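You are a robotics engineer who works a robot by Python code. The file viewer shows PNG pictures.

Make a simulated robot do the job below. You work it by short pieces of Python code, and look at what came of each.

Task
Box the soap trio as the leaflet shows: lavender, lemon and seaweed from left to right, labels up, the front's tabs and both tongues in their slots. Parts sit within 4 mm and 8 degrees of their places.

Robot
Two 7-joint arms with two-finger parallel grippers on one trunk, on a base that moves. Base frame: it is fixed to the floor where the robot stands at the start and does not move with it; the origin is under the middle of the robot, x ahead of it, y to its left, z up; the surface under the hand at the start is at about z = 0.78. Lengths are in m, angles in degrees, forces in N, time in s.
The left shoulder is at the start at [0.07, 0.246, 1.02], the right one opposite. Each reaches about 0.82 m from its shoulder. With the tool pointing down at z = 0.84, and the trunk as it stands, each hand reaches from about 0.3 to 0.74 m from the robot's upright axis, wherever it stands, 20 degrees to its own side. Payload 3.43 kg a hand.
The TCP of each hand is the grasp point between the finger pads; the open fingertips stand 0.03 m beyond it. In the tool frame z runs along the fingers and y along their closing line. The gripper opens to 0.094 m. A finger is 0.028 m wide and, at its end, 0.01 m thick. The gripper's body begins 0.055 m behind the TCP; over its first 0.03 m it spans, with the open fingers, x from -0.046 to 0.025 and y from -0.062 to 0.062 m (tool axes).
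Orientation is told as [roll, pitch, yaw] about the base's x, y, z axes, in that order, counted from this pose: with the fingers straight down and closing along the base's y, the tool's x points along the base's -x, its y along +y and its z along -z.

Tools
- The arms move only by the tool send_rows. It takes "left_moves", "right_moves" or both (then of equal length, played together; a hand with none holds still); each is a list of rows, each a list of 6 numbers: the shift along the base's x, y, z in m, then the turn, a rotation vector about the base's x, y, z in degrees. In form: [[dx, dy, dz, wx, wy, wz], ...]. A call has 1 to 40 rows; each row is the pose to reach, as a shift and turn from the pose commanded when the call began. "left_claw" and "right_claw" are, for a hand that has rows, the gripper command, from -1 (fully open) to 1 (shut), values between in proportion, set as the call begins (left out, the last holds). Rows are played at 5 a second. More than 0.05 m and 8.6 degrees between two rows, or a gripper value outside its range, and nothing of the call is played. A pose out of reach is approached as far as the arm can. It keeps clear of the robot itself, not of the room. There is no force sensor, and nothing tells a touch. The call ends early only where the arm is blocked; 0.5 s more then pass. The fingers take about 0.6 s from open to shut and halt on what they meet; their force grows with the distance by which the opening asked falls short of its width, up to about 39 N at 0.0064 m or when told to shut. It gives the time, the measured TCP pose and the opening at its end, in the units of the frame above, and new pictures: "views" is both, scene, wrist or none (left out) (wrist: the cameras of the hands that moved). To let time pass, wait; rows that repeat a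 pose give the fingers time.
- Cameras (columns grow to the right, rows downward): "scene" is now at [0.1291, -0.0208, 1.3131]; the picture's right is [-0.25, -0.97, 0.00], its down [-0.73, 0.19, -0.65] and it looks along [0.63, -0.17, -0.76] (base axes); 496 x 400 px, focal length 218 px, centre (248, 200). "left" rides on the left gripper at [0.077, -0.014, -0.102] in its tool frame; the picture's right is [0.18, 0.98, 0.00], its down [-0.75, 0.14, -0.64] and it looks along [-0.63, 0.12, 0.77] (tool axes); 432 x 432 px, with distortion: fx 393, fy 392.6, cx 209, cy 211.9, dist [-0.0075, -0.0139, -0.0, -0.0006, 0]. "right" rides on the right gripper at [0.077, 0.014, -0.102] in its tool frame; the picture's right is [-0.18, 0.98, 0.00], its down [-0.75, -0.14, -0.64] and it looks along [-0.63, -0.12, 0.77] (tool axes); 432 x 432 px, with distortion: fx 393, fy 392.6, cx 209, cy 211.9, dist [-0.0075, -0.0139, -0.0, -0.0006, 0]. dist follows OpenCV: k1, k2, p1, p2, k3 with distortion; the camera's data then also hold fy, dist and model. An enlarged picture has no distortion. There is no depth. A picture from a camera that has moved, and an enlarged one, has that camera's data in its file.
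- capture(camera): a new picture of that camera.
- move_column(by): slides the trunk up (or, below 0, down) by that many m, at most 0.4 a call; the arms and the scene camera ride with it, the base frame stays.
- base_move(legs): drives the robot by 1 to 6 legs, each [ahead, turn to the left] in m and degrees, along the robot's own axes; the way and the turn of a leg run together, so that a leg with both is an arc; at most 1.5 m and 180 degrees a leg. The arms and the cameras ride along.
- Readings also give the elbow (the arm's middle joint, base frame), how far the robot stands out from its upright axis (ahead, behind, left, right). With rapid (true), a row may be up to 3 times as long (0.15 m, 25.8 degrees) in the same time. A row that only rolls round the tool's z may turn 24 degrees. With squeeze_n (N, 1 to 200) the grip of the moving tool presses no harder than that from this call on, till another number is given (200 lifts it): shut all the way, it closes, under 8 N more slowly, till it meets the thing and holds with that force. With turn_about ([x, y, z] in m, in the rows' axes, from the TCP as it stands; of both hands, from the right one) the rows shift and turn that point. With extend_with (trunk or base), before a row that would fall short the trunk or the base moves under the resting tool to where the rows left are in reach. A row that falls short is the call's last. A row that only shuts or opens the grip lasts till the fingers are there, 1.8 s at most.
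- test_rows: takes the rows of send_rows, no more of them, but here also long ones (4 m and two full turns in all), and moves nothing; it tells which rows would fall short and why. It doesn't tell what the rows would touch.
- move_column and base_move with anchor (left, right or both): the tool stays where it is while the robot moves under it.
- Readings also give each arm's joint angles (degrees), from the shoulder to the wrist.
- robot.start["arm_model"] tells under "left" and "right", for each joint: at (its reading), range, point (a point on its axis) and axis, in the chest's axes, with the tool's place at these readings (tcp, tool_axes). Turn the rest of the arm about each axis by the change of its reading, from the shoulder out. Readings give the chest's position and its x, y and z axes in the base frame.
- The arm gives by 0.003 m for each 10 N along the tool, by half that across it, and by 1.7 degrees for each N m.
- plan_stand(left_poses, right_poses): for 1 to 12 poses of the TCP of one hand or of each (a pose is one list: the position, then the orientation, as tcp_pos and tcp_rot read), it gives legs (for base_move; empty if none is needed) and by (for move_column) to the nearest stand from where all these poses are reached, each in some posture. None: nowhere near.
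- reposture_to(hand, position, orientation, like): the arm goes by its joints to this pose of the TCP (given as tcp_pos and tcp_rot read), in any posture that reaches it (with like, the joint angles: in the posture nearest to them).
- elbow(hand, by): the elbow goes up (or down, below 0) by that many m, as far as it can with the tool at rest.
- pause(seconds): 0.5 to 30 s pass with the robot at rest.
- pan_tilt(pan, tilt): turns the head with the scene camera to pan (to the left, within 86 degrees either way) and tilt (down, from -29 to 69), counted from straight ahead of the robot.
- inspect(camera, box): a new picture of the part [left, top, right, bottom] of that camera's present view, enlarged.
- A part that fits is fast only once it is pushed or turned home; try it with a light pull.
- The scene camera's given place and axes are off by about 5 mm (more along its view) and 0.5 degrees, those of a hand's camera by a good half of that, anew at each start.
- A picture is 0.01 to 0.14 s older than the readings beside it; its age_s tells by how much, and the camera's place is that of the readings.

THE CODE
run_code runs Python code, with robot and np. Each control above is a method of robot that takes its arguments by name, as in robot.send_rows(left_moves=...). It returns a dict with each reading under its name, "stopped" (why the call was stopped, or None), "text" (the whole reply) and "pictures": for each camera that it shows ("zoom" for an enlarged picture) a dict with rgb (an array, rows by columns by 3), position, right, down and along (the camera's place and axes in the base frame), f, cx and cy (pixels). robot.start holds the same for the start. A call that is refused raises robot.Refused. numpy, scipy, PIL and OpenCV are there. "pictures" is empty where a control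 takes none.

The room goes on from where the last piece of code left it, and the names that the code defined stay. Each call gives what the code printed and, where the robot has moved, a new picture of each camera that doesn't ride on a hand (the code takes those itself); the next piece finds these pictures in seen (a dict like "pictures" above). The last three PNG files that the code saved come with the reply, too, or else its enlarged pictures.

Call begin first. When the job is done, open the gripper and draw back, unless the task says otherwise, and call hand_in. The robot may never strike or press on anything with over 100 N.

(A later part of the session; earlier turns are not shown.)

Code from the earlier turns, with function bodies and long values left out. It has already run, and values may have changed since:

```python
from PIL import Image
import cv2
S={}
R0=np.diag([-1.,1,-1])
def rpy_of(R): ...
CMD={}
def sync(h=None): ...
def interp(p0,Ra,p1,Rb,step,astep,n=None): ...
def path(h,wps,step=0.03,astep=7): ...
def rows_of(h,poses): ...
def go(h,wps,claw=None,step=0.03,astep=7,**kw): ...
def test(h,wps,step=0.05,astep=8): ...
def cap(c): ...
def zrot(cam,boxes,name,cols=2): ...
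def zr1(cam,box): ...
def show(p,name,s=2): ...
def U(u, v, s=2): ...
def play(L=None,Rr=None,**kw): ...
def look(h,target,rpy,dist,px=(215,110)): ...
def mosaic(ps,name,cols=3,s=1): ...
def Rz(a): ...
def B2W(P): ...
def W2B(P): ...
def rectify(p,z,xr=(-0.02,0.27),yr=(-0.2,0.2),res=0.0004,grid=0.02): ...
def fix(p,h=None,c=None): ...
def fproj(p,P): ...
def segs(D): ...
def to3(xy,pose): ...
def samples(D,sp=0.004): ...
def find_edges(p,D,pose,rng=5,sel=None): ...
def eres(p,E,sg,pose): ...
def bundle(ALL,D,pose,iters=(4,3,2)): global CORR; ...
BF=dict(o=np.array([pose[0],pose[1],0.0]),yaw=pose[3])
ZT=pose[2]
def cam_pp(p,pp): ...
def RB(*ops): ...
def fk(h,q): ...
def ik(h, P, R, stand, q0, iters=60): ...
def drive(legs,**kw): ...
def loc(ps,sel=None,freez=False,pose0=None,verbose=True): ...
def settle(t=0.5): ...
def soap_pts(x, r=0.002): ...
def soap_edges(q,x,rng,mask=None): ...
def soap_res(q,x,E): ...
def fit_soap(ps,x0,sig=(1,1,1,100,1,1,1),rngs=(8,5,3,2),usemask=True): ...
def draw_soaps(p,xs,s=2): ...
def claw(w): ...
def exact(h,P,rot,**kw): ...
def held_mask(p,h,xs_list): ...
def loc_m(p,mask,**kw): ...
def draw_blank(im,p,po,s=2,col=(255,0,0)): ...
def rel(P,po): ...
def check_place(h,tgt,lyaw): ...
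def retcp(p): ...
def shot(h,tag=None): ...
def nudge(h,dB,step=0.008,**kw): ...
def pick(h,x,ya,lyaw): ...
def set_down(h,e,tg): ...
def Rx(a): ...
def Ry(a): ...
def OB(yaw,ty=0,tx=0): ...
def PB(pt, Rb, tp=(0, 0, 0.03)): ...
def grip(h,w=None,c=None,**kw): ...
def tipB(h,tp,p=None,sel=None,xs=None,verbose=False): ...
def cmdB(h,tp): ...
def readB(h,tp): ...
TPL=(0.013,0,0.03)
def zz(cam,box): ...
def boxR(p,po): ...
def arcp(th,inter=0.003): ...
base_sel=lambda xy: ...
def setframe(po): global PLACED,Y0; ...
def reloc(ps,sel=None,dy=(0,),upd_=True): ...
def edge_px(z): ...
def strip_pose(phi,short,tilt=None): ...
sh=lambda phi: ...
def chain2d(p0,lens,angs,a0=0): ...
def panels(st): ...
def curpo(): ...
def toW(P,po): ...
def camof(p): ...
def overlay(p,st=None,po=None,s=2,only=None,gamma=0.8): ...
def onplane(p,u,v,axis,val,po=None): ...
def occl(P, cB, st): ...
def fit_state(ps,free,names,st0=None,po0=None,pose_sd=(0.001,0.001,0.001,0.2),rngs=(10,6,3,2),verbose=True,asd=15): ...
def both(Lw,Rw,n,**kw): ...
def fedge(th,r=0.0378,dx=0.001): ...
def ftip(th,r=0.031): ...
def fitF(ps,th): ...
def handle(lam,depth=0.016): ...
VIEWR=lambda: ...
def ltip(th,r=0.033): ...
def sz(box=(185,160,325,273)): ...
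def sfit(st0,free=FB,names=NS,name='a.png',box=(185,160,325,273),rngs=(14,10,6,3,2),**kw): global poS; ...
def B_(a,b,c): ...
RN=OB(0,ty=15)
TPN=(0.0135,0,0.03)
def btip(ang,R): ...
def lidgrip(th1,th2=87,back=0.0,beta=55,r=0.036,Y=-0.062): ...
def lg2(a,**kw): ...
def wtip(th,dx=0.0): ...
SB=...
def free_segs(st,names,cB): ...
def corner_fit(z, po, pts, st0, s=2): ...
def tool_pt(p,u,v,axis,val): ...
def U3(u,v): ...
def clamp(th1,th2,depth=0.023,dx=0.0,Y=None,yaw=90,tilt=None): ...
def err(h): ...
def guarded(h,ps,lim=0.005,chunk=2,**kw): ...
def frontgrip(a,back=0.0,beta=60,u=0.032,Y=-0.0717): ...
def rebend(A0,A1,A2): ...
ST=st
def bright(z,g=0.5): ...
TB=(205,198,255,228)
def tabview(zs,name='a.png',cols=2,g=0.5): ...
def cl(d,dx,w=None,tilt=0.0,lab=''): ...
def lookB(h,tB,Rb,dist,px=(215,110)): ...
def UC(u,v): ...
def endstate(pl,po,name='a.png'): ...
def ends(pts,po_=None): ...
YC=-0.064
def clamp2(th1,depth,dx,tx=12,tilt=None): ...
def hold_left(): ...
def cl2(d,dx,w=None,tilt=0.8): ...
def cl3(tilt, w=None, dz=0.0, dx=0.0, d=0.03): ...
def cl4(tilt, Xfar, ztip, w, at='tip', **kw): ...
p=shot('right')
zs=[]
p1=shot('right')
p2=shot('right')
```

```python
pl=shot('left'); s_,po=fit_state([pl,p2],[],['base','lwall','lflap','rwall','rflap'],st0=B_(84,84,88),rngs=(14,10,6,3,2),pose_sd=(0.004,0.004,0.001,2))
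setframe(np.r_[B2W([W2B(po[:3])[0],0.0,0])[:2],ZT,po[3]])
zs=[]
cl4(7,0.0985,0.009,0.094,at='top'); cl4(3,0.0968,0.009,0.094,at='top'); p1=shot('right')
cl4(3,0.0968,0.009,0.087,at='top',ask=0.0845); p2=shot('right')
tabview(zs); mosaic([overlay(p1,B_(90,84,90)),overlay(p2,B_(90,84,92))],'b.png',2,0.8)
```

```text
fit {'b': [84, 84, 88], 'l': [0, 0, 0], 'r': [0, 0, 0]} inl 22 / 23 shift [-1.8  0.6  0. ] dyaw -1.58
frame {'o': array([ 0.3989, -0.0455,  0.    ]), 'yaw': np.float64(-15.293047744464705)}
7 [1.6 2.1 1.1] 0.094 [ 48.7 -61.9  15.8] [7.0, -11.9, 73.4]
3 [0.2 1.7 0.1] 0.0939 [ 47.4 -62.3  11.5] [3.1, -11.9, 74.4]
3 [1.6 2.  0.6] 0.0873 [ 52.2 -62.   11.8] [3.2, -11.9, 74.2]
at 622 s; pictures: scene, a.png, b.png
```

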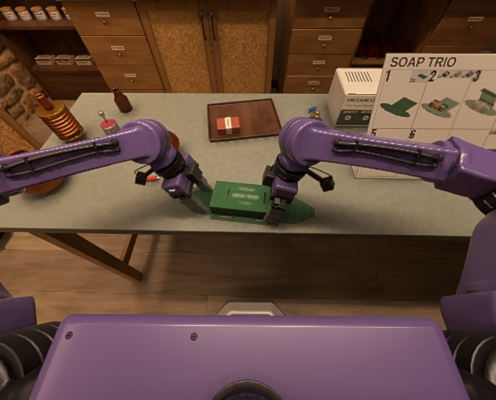

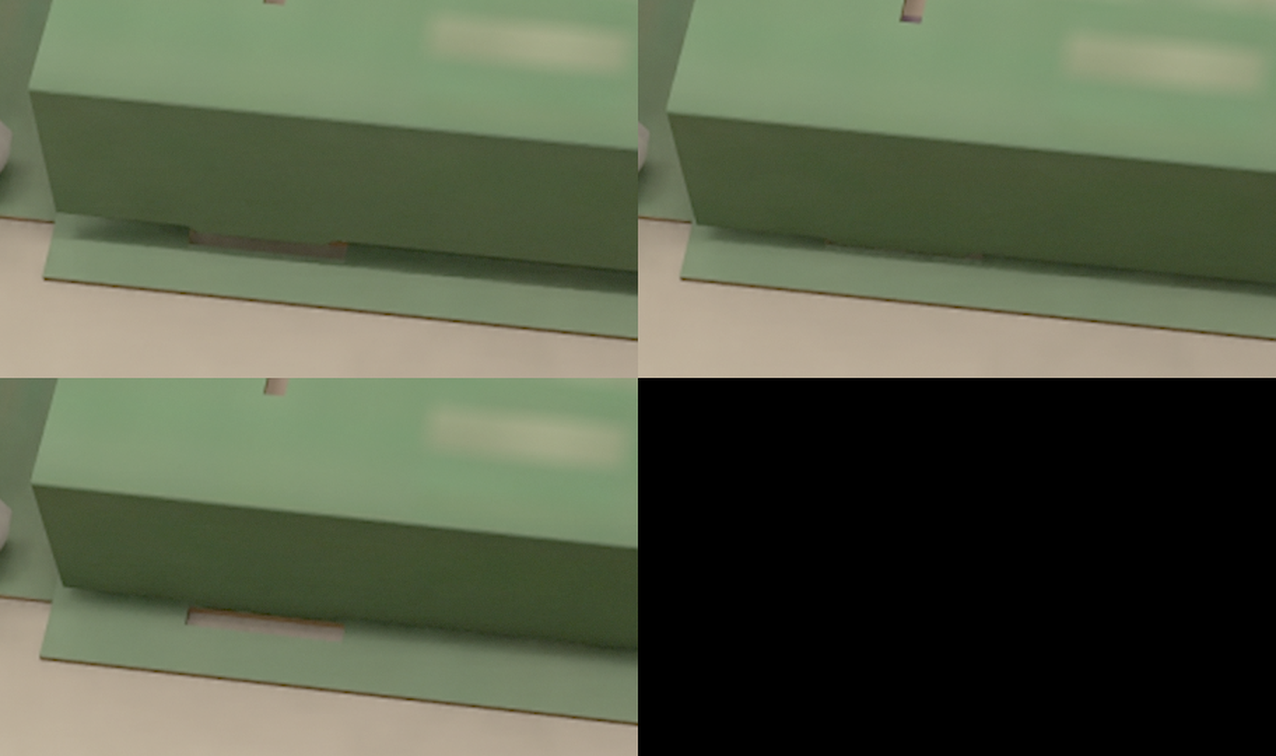

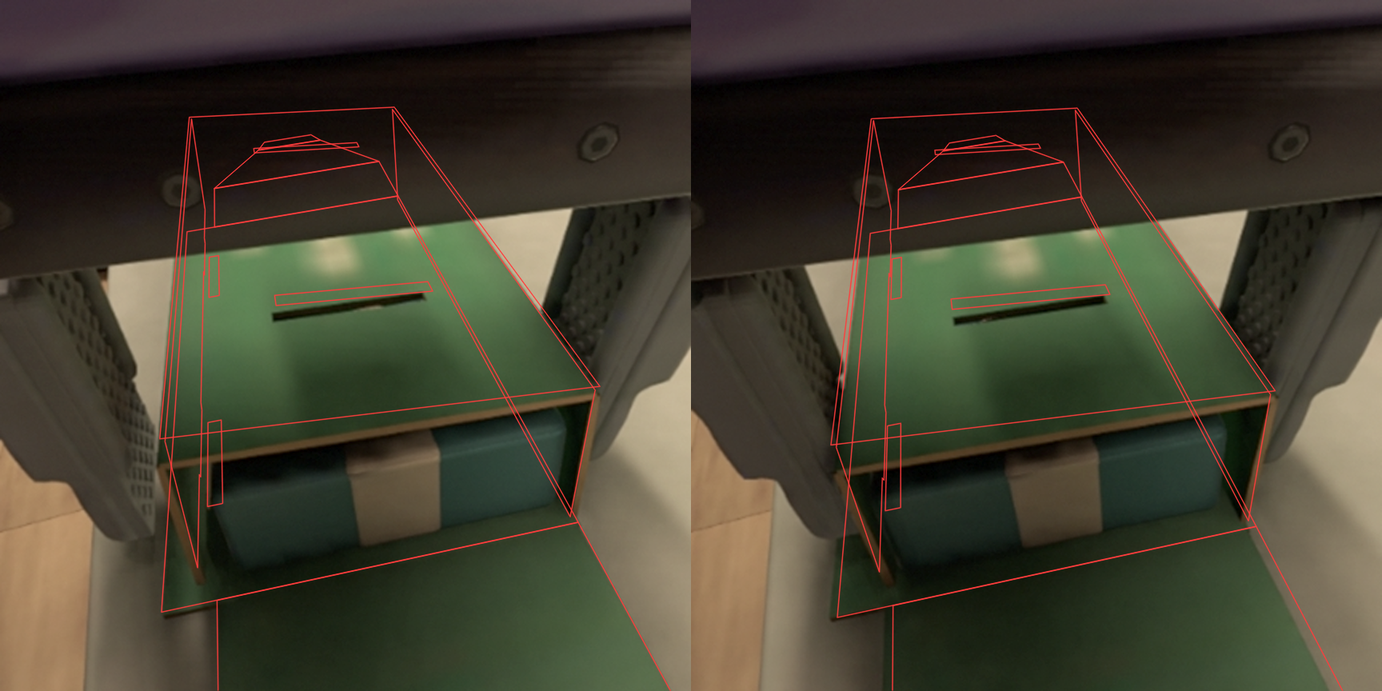

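```python
import time, inspect as _i, datetime
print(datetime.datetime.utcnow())
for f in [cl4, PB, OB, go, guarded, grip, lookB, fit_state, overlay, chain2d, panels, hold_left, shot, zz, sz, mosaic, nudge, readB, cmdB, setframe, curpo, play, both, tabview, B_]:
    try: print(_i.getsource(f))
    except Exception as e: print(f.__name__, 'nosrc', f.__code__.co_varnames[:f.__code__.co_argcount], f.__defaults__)
print(SB,TB)
p=shot('scene')
from PIL import Image
Image.fromarray(p['rgb']).save('a.png')
z=sz(SB) 
```

```text
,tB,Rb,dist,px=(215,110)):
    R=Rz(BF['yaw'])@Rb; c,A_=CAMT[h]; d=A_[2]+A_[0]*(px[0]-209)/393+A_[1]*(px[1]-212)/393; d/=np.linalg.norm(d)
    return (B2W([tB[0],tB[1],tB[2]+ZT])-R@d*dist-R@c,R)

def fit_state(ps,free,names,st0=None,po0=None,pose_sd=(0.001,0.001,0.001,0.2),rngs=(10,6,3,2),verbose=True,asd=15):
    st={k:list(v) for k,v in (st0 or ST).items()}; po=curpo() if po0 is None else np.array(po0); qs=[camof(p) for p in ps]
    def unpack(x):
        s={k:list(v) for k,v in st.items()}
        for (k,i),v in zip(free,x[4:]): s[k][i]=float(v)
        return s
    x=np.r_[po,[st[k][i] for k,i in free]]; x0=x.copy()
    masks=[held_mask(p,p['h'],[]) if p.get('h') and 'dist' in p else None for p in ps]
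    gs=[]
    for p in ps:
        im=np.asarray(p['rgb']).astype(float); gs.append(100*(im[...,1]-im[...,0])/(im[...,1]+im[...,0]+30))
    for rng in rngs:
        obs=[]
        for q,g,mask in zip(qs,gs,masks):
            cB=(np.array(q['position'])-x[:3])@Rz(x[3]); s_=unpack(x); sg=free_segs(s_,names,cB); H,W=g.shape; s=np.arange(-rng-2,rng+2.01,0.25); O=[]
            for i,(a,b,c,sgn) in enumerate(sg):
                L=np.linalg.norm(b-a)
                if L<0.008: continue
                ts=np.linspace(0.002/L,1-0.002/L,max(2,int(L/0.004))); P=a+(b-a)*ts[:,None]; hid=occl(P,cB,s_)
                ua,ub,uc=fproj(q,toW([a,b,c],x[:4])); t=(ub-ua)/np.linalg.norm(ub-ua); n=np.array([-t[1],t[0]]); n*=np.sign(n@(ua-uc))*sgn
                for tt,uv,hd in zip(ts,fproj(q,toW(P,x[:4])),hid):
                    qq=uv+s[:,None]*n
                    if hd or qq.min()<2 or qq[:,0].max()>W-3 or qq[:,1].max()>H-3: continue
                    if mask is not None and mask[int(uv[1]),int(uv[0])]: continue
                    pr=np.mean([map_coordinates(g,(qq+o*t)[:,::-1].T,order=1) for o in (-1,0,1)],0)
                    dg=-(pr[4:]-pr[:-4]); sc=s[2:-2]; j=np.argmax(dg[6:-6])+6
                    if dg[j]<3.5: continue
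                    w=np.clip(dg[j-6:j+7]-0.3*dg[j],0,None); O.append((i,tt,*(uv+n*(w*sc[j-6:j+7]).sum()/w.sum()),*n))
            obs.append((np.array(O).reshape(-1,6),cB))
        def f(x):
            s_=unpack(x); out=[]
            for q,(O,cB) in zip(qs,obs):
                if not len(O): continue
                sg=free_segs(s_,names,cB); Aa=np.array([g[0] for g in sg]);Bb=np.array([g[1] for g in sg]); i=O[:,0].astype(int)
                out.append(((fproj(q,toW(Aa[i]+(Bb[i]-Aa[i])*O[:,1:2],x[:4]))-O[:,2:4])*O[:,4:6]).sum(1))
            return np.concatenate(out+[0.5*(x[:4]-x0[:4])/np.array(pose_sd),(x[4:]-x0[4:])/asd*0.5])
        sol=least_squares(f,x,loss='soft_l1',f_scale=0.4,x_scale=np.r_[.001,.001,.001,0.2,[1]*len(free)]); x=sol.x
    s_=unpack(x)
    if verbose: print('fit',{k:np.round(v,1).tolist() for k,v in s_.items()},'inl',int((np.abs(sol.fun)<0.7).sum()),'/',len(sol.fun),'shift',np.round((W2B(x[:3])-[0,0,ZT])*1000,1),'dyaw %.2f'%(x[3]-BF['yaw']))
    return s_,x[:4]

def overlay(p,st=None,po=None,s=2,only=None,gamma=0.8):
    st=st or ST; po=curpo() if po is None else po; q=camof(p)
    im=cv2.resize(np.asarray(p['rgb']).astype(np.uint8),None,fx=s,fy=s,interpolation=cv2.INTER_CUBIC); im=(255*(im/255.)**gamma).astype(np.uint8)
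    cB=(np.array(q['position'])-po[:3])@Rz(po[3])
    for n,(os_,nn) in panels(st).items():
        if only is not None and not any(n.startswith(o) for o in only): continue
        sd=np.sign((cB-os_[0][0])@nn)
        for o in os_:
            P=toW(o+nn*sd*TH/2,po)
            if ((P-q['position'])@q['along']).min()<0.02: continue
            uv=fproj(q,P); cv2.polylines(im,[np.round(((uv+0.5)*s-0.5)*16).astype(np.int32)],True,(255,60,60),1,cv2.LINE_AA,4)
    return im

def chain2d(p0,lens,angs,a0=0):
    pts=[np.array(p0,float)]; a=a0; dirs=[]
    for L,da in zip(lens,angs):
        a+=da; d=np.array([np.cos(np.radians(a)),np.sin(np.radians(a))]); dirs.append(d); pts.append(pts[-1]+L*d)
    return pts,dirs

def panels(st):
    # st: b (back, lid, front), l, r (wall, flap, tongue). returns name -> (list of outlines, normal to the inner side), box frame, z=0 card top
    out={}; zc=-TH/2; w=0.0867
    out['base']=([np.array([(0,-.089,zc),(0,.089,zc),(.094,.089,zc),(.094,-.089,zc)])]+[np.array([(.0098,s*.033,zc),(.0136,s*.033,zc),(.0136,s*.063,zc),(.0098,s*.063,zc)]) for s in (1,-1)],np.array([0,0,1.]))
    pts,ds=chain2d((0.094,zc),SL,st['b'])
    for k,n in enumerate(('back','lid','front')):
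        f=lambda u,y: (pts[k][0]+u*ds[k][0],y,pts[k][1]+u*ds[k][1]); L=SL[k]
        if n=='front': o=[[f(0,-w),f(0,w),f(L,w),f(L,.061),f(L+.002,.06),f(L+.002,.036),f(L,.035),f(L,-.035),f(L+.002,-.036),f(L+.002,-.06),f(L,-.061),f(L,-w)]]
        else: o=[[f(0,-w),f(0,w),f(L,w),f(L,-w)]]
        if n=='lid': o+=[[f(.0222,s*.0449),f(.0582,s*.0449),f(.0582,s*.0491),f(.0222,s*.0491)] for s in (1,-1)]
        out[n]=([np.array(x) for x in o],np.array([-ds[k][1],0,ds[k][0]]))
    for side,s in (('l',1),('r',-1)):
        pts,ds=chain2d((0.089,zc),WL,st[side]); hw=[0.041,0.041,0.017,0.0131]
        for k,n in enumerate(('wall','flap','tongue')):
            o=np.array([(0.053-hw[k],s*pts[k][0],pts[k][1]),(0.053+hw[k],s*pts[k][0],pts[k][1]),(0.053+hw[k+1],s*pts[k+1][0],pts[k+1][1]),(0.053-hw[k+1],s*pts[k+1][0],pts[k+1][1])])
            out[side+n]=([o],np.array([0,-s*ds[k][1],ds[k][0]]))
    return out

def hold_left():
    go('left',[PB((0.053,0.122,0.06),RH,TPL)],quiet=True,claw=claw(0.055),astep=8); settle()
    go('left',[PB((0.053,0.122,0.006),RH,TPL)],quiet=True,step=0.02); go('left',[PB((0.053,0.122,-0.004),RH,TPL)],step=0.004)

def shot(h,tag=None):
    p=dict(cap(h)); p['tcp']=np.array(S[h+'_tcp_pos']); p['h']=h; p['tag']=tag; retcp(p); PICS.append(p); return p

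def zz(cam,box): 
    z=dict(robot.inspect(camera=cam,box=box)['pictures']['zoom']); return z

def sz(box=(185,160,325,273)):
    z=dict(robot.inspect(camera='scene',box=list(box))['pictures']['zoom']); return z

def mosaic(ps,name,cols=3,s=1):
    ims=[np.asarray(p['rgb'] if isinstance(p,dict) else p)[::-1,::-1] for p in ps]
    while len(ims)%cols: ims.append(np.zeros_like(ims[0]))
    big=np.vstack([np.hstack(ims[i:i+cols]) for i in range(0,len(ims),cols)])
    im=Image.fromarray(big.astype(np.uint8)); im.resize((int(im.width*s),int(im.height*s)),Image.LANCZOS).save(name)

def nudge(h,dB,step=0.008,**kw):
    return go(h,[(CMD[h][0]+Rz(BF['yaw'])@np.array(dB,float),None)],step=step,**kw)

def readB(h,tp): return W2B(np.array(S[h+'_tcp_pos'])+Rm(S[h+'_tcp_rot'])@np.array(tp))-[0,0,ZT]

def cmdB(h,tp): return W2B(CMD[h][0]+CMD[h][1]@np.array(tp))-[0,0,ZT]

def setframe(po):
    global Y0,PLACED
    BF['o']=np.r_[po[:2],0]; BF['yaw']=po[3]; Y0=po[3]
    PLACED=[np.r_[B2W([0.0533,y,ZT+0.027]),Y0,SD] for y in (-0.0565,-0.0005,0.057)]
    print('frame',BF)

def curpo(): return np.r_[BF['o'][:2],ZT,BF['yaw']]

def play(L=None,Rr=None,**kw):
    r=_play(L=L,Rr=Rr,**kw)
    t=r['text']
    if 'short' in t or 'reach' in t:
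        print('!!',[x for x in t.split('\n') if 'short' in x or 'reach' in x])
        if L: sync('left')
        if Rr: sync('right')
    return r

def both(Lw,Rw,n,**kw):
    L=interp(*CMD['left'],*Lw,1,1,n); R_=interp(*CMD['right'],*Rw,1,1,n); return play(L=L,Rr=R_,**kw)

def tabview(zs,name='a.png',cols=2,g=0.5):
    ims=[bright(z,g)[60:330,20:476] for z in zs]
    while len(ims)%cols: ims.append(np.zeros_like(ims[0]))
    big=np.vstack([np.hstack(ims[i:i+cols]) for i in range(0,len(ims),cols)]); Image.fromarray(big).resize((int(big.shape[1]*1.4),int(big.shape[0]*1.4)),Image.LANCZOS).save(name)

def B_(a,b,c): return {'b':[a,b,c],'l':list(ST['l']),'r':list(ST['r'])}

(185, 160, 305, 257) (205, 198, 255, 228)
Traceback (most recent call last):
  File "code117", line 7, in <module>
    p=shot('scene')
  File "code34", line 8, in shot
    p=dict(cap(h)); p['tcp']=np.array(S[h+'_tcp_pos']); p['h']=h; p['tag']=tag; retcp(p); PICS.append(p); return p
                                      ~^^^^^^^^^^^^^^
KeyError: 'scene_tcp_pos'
at 622 s; pictures: none, as the robot has not moved
```

```python
print(ST,BF,RN,TPN,YC)
p=robot.capture(camera='scene')['pictures']['scene']
Image.fromarray(p['rgb']).resize((992,800),Image.LANCZOS).save('a.png')
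z=sz(SB); Image.fromarray(bright(z,0.6)).resize((992,800),Image.LANCZOS).save('b.png')
```

```text
{'b': [61.905524428972825, 83.73640042685871, 82.79684206242025], 'l': [0, 0, 0], 'r': [0, 0, 0]} {'o': array([ 0.3989, -0.0455,  0.    ]), 'yaw': np.float64(-15.293047744464705)} [[-0.9659  0.     -0.2588]
 [ 0.      1.      0.    ]
 [ 0.2588  0.     -0.9659]] (0.0135, 0, 0.03) -0.064
at 622 s; pictures: a.png, b.png
```

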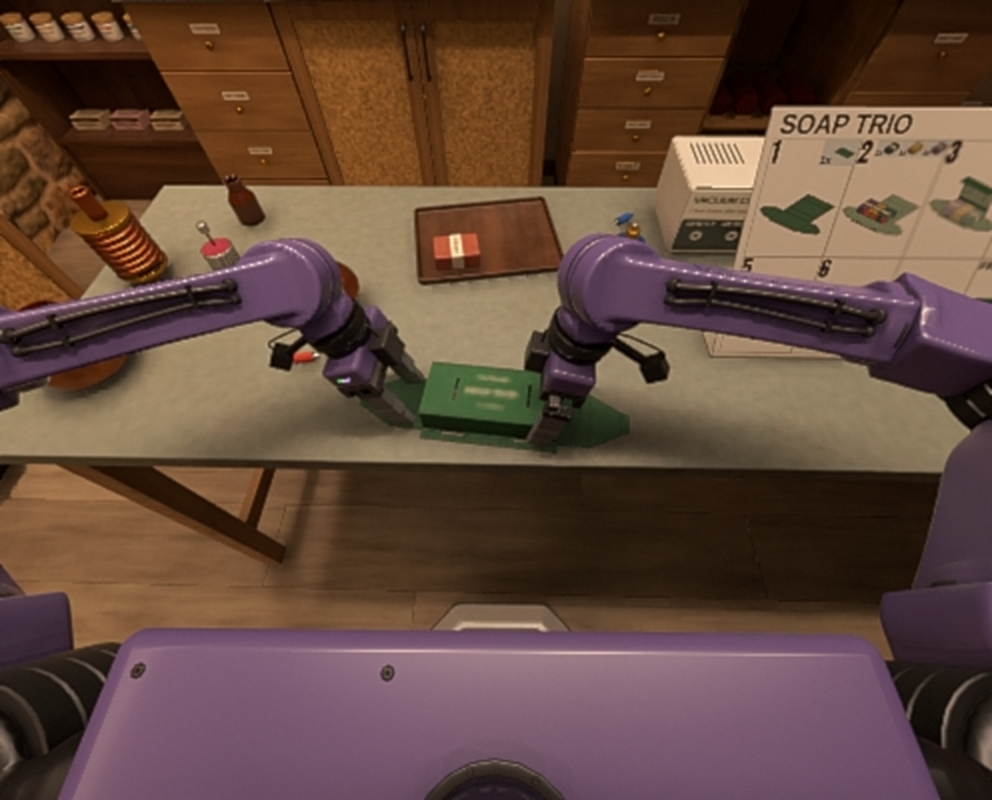

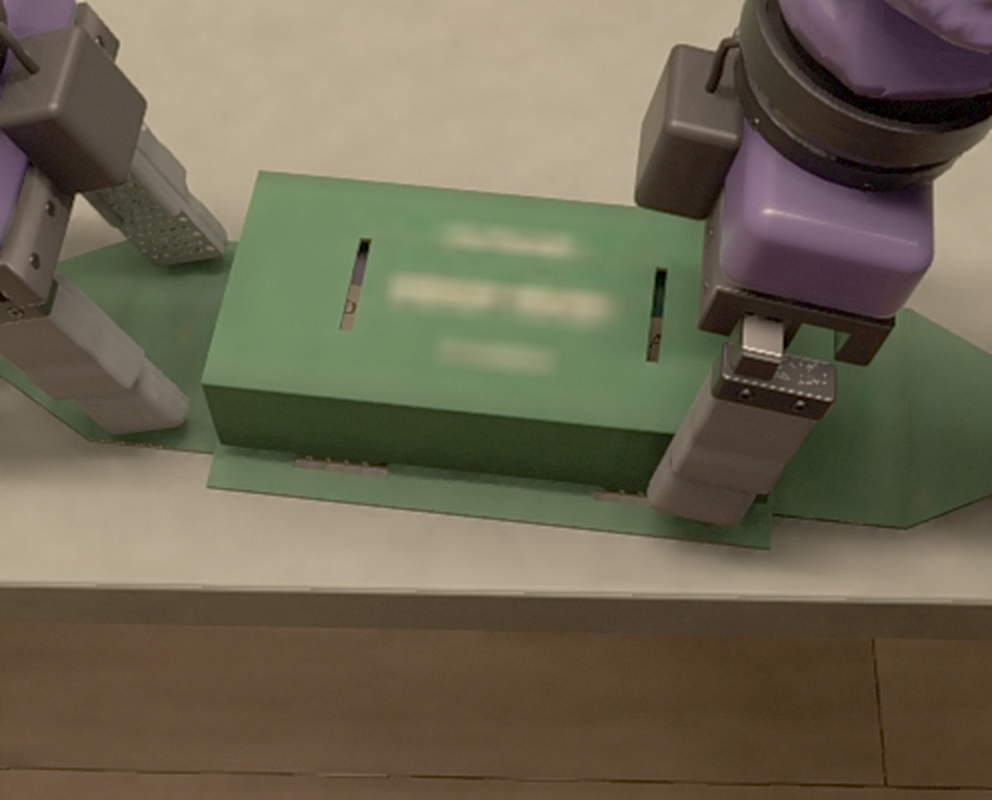

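```python
z=sz((175,160,325,281)); st,po=fit_state([z],[],['base','lwall','lflap','rwall','rflap','rtongue'],st0=B_(90,90,90),pose_sd=(0.003,0.003,0.0002,1.5))
Image.fromarray(overlay(z,B_(90,90,90),po,gamma=0.6)).save('a.png')
pl=shot('left'); pr=shot('right'); mosaic([pl,pr],'b.png',2,1.3)
print(po, readB('right',(0,0,0.03)), S['right_width'], readB('left',TPL))
```

```text
fit {'b': [90, 90, 90], 'l': [0, 0, 0], 'r': [0, 0, 0]} inl 132 / 148 shift [ 7.2 -3.4 -9.6] dyaw -0.35
[  0.4049  -0.0506   0.7711 -15.6385] [ 0.0522 -0.062   0.0118] 0.0873 [0.05   0.1242 0.0013]
at 622 s; pictures: a.png, b.png
```

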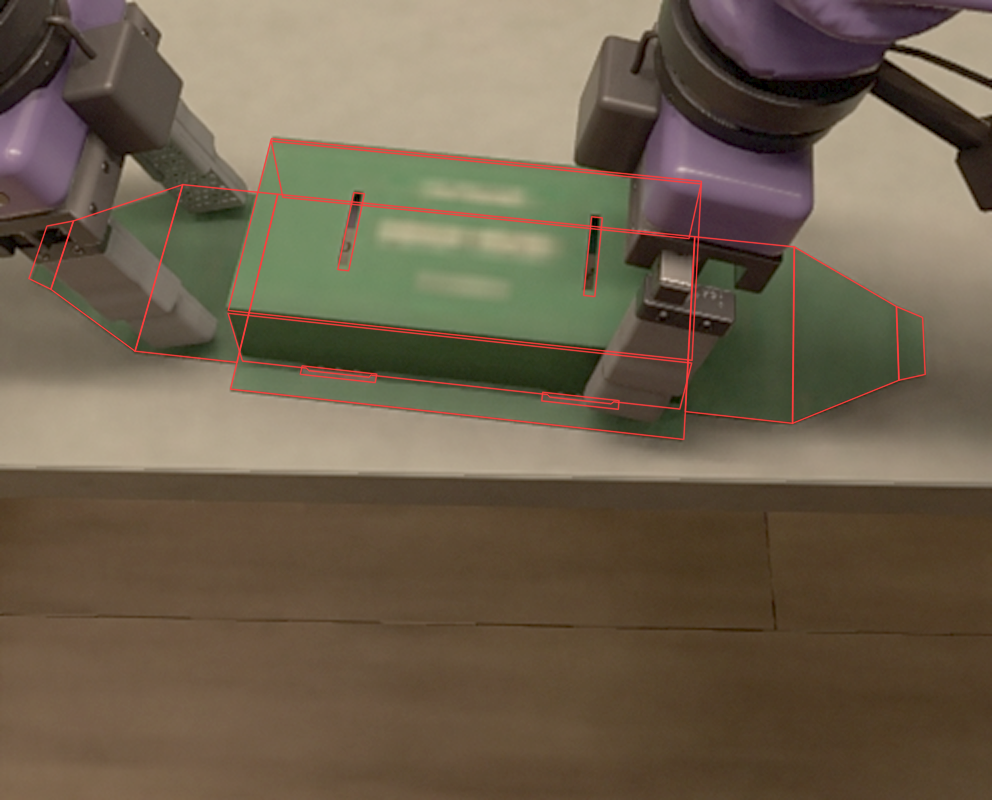

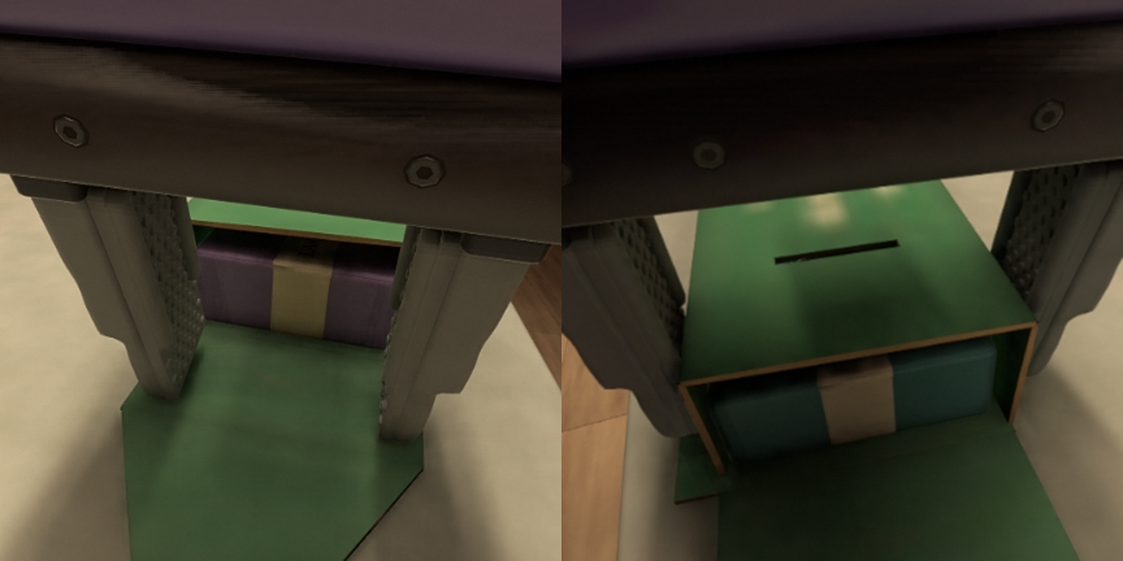

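```python
st,po=fit_state([pl,pr],[],['base','lwall','lflap','rwall','rflap'],st0=B_(90,90,90),pose_sd=(0.003,0.003,0.0002,1.5))
print(po)
st2,po2=fit_state([pr],[('b',0),('b',1),('b',2)],['back','lid','front'],st0=B_(90,90,90),po0=po,pose_sd=(0.0001,0.0001,0.0001,0.02))
mosaic([overlay(pl,st2,po,gamma=0.6),overlay(pr,st2,po,gamma=0.6)],'a.png',2,0.9)
z1=zz('right',[280,30,380,130]); z2=zz('right',[40,80,160,200])
mosaic([bright(z1,0.45),bright(z2,0.45)],'b.png',2,1.5)
```

```text
fit {'b': [90, 90, 90], 'l': [0, 0, 0], 'r': [0, 0, 0]} inl 27 / 28 shift [-1.5  1.6  0.2] dyaw -0.50
[  0.3979  -0.0436   0.7809 -15.7911]
fit {'b': [69.4, 108.3, 90.0], 'l': [0, 0, 0], 'r': [0, 0, 0]} inl 8 / 22 shift [-1.5  1.6  0.2] dyaw -0.50
at 622 s; pictures: a.png, b.png
```

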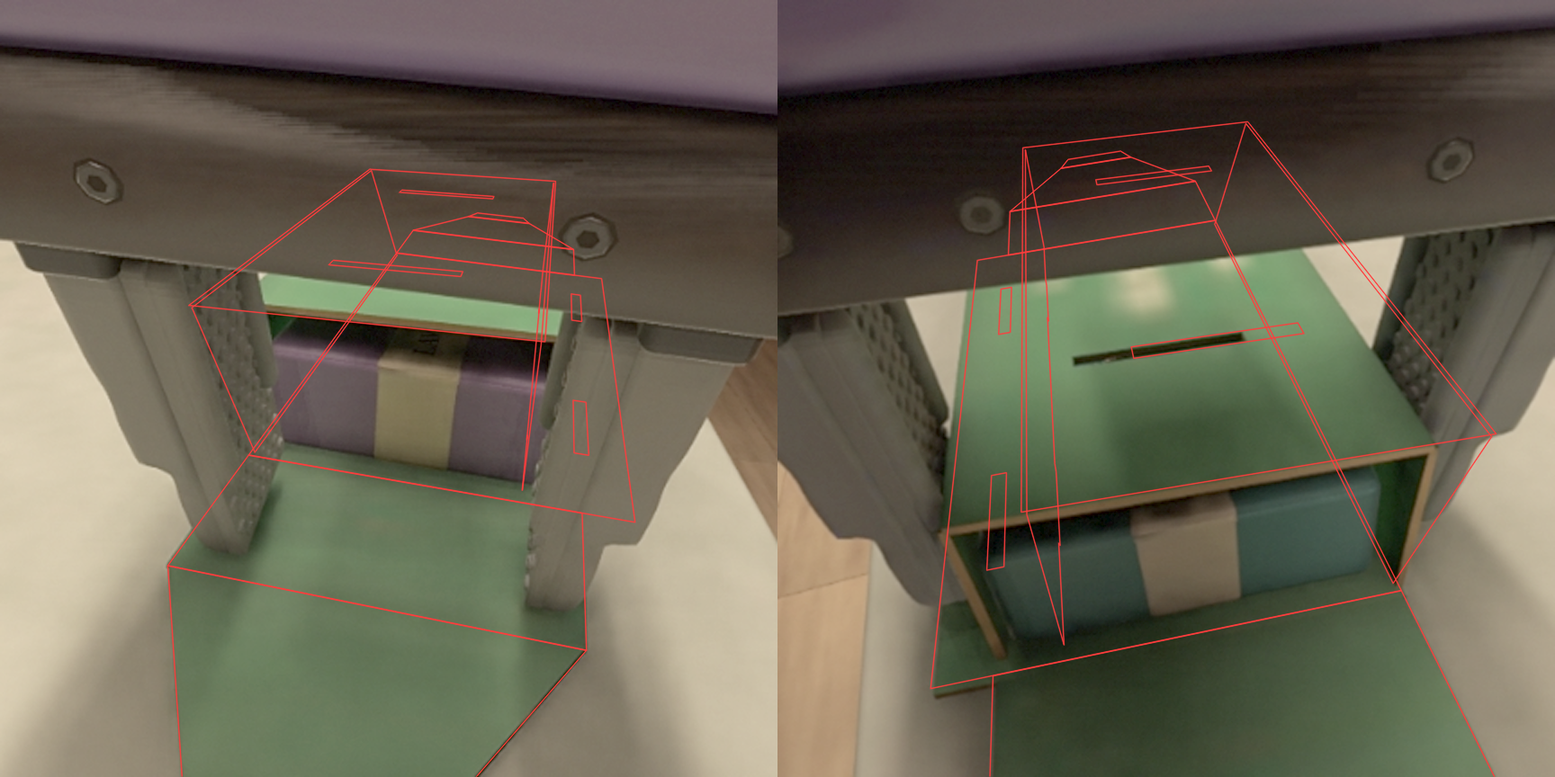

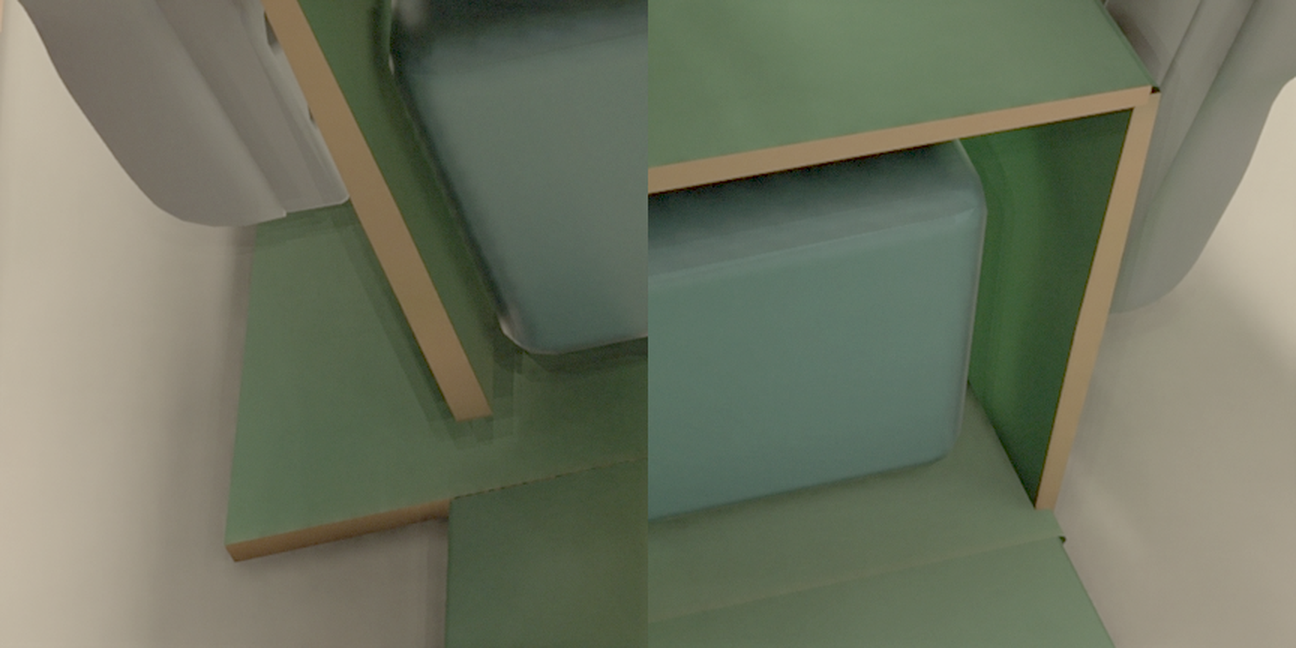

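```python
setframe(po)
def ray(p,uv,h=None):
    q=fix(p,h) if h else p
    d=np.array(q['along'])+np.array(q['right'])*(uv[0]-q['cx'])/q['f']+np.array(q['down'])*(uv[1]-q['cy'])/q['f']
    return W2B(np.array(q['position']))-[0,0,ZT], d@Rz(BF['yaw'])
def hit(p,uv,ax,val,h=None,flip=None):
    if flip: uv=(p['rgb'].shape[1]-0.5-uv[0]/flip,p['rgb'].shape[0]-0.5-uv[1]/flip)
    o,d=ray(p,uv,h); return np.round((o+d*(val-o[ax])/d[ax])*1000,1)
print({k:(v if k!='rgb' else v.shape) for k,v in z1.items()})
print('lip corner',hit(z1,(226,544),2,0,'right',1.5),'wall corner',hit(z1,(453,497),2,0,'right',1.5))
print('front foot',hit(z1,(457,419),1,-0.0867,'right',1.5),hit(z1,(491,414),1,-0.0867,'right',1.5),'front up',hit(z1,(280,0),1,-0.0867,'right',1.5))
print('back corner',hit(z2,(1060-648,537),2,0,'right',1.5),'back foot',hit(z2,(1045-648,508),1,-0.0867,'right',1.5),'back top',hit(z2,(1150-648,93),1,-0.0867,'right',1.5),'lid',hit(z2,(0,180),1,-0.0867,'right',1.5))
```

```text
frame {'o': array([ 0.3979, -0.0436,  0.    ]), 'yaw': np.float64(-15.791064123452346)}
{'position': array([ 0.3974, -0.2172,  0.9059]), 'right': array([-0.8985,  0.4292,  0.0917]), 'down': array([0.3357, 0.5372, 0.7738]), 'along': array([ 0.2828,  0.7261, -0.6267]), 'f': 1679.9, 'cx': -303.9, 'cy': 782.8, 'age_s': 0.121, 'rgb': (432, 432, 3)}
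lip corner [  0.4 -90.1   0. ] wall corner [ 12.5 -90.1   0. ]
front foot [ 13.1 -86.7   1.9] [ 14.9 -86.7   1.7] front up [ 14.2 -86.7  37. ]
back corner [ 94.1 -90.1   0. ] back foot [ 94.7 -86.7  -1.6] back top [ 96.9 -86.7  37. ] lid [ 67.4 -86.7  37.9]
at 622 s; pictures: none, as the robot has not moved
```

```python
def rect(p,h,Y,Xr,Zr,s=12,g=0.5,grid=5,draw=None):
    q=fix(p,h) if h else p
    xs=np.arange(Xr[0],Xr[1],1/s); zs_=np.arange(Zr[1],Zr[0],-1/s); X,Z=np.meshgrid(xs,zs_)
    P=np.stack([X/1000,np.full_like(X,Y),Z/1000],-1).reshape(-1,3)
    uv=fproj(q,toW(P,curpo())).reshape(X.shape+(2,)).astype(np.float32)
    im=cv2.remap(np.asarray(p['rgb']).astype(np.uint8),uv[...,0],uv[...,1],cv2.INTER_CUBIC); im=(255*(im/255.)**g).astype(np.uint8)
    for x in range(int(np.ceil(Xr[0]/grid))*grid,Xr[1],grid):
        u=int((x-Xr[0])*s); cv2.line(im,(u,0),(u,8),(255,255,0),1); cv2.putText(im,str(x),(u+1,20),0,0.4,(255,255,0),1)
        for z in range(int(np.ceil(Zr[0]/grid))*grid,Zr[1],grid): cv2.circle(im,(u,int((Zr[1]-z)*s)),1,(255,0,0),-1)
    for z in range(int(np.ceil(Zr[0]/grid))*grid,Zr[1],grid): cv2.putText(im,str(z),(1,int((Zr[1]-z)*s)),0,0.4,(255,255,0),1)
    return im
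def prof(name='a.png'):
    za=zz('right',[275,25,385,135]); zb=zz('right',[30,70,170,210]); zc=zz('right',[250,0,432,182])
    a=rect(zc,'right',-0.0878,(-6,30),(-8,46),14); b=rect(zb,'right',-0.0878,(76,104),(-8,46),14)
    c=cv2.resize(bright(za,0.45)[::-1,::-1],(a.shape[0],a.shape[0]),interpolation=cv2.INTER_CUBIC)
    Image.fromarray(np.hstack([a,b[:a.shape[0]],c])).save(name)
nudge('left',(0,0,-0.003),quiet=True)
P=(CMD['right'][0]+Rz(BF['yaw'])@np.array([-0.002,0,0]),Rz(-0.5)@CMD['right'][1])
go('right',[P],step=0.001,quiet=True); settle(); print(err('right'),S['right_width'],err('left'))
prof(); zs=[sz(TB)]; tabview(zs,'b.png',1)
```

```text
[0.0015 0.0019 0.0014] 0.0877 [-0.0015  0.0007  0.0082]
at 624 s; pictures: scene, a.png, b.png
```

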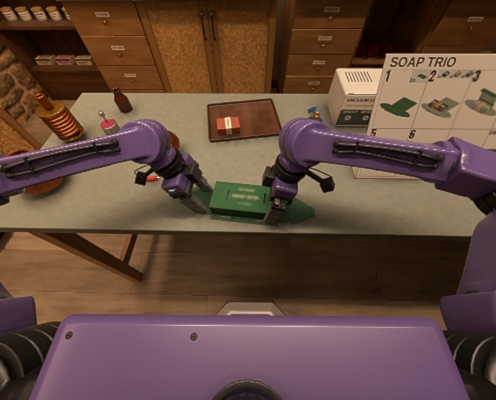

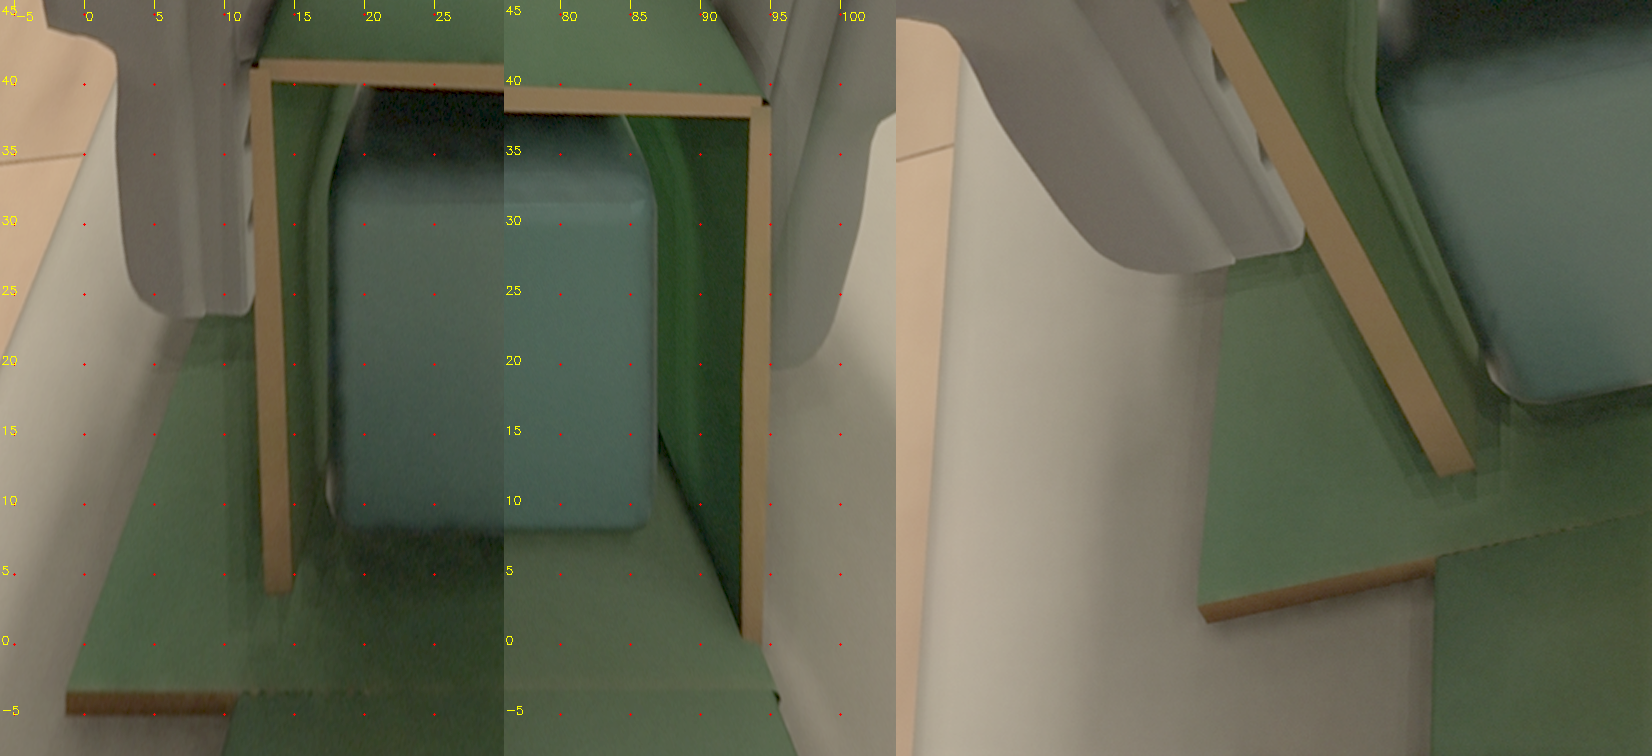

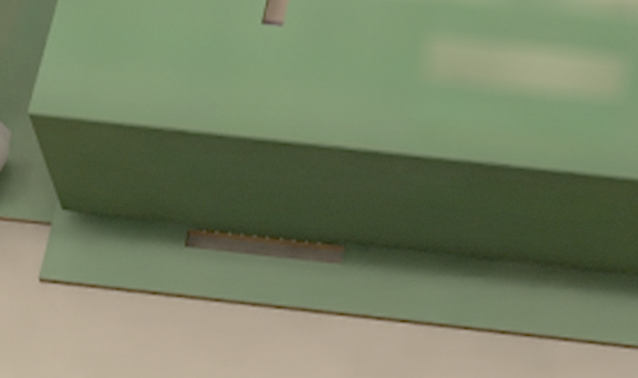

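```python
def rotB(h,deg,pt,ax='y',d=(0,0,0)):
    Rw=Rz(BF['yaw']); Q=Rw@{'x':Rx,'y':Ry,'z':Rz}[ax](deg)@Rw.T; c=B2W([pt[0],pt[1],pt[2]+ZT])
    return (c+Q@(CMD[h][0]-c)+Rw@np.array(d,float),Q@CMD[h][1])
go('right',[rotB('right',1.5,(0.0945,0,0.039))],step=0.001,astep=0.75,quiet=True); settle(); print(err('right'),S['right_width'])
prof(); zs.append(sz(TB)); tabview(zs,'b.png',2)
```

```text
[0.0016 0.0007 0.0009] 0.0877
at 625 s; pictures: scene, a.png, b.png
```

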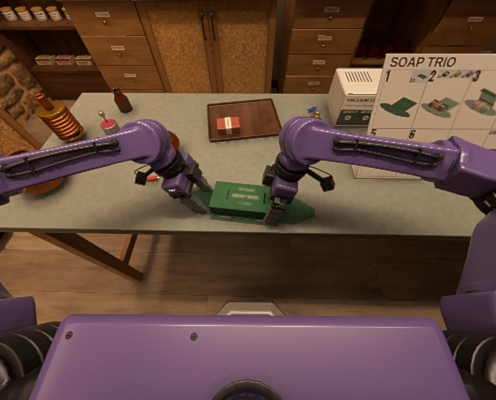

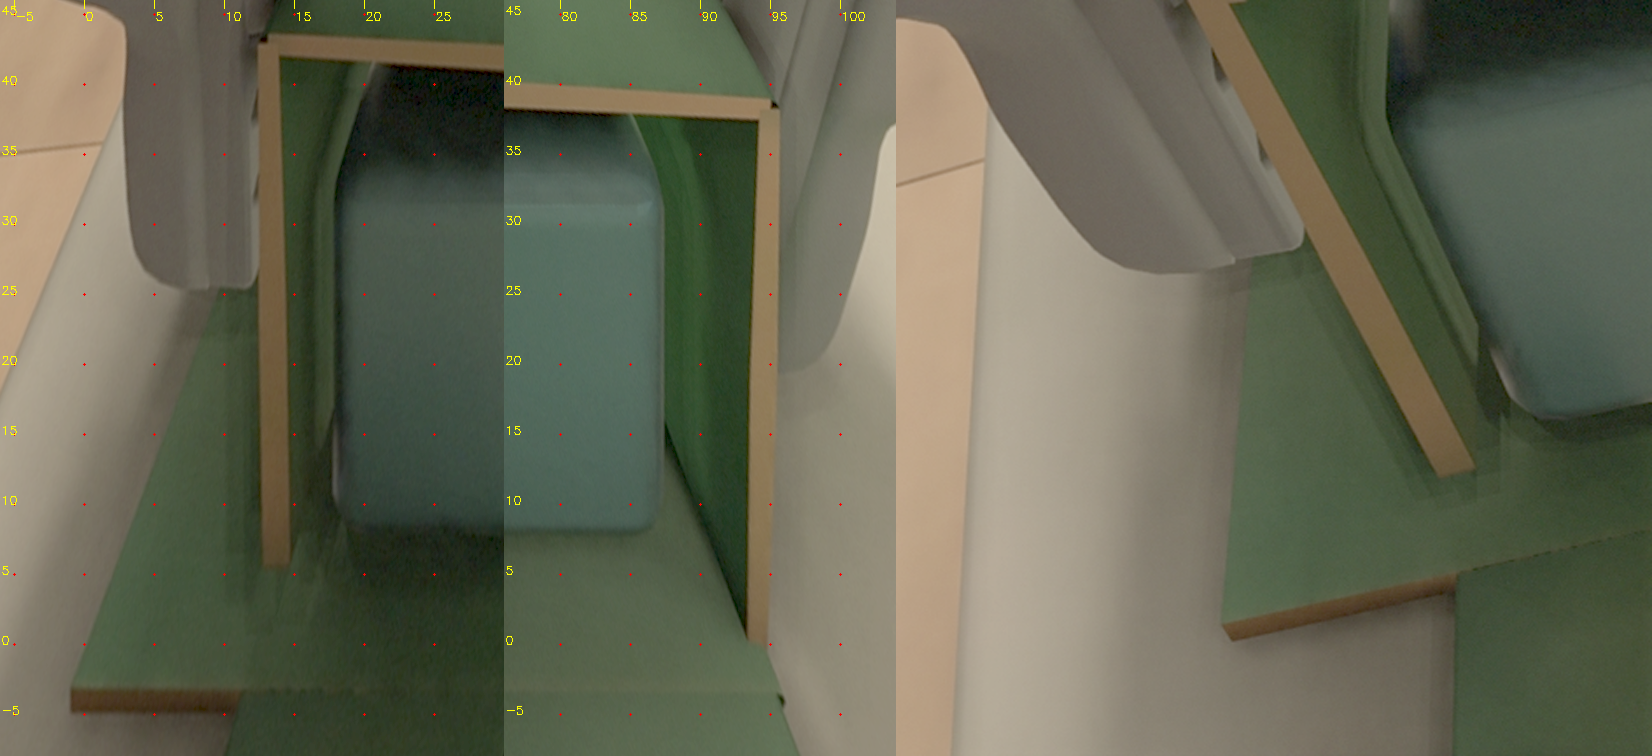

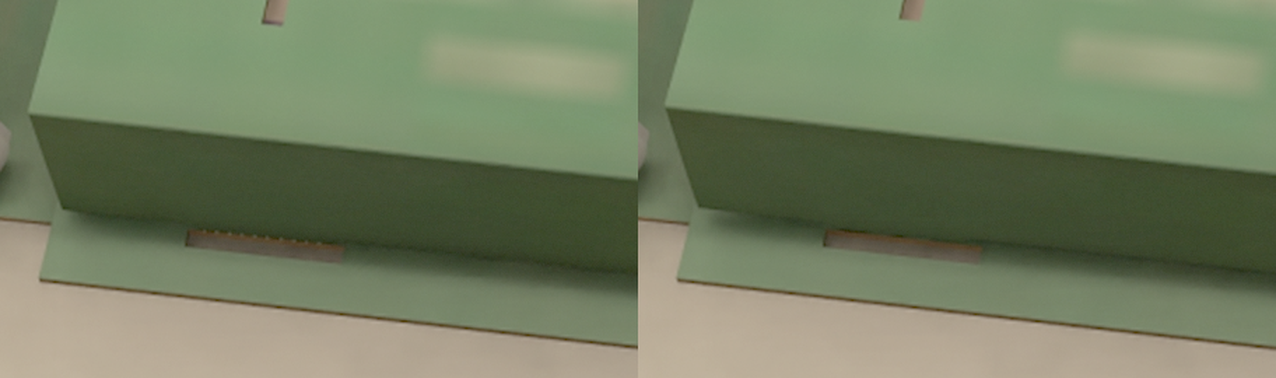

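```python
nudge('right',(-0.0025,0,0),step=0.001,quiet=True); settle(); print(err('right'),S['right_width'])
prof(); zs.append(sz(TB)); tabview(zs[-2:],'b.png',2)
```

```text
[0.0011 0.0008 0.0002] 0.0877
at 627 s; pictures: scene, a.png, b.png
```

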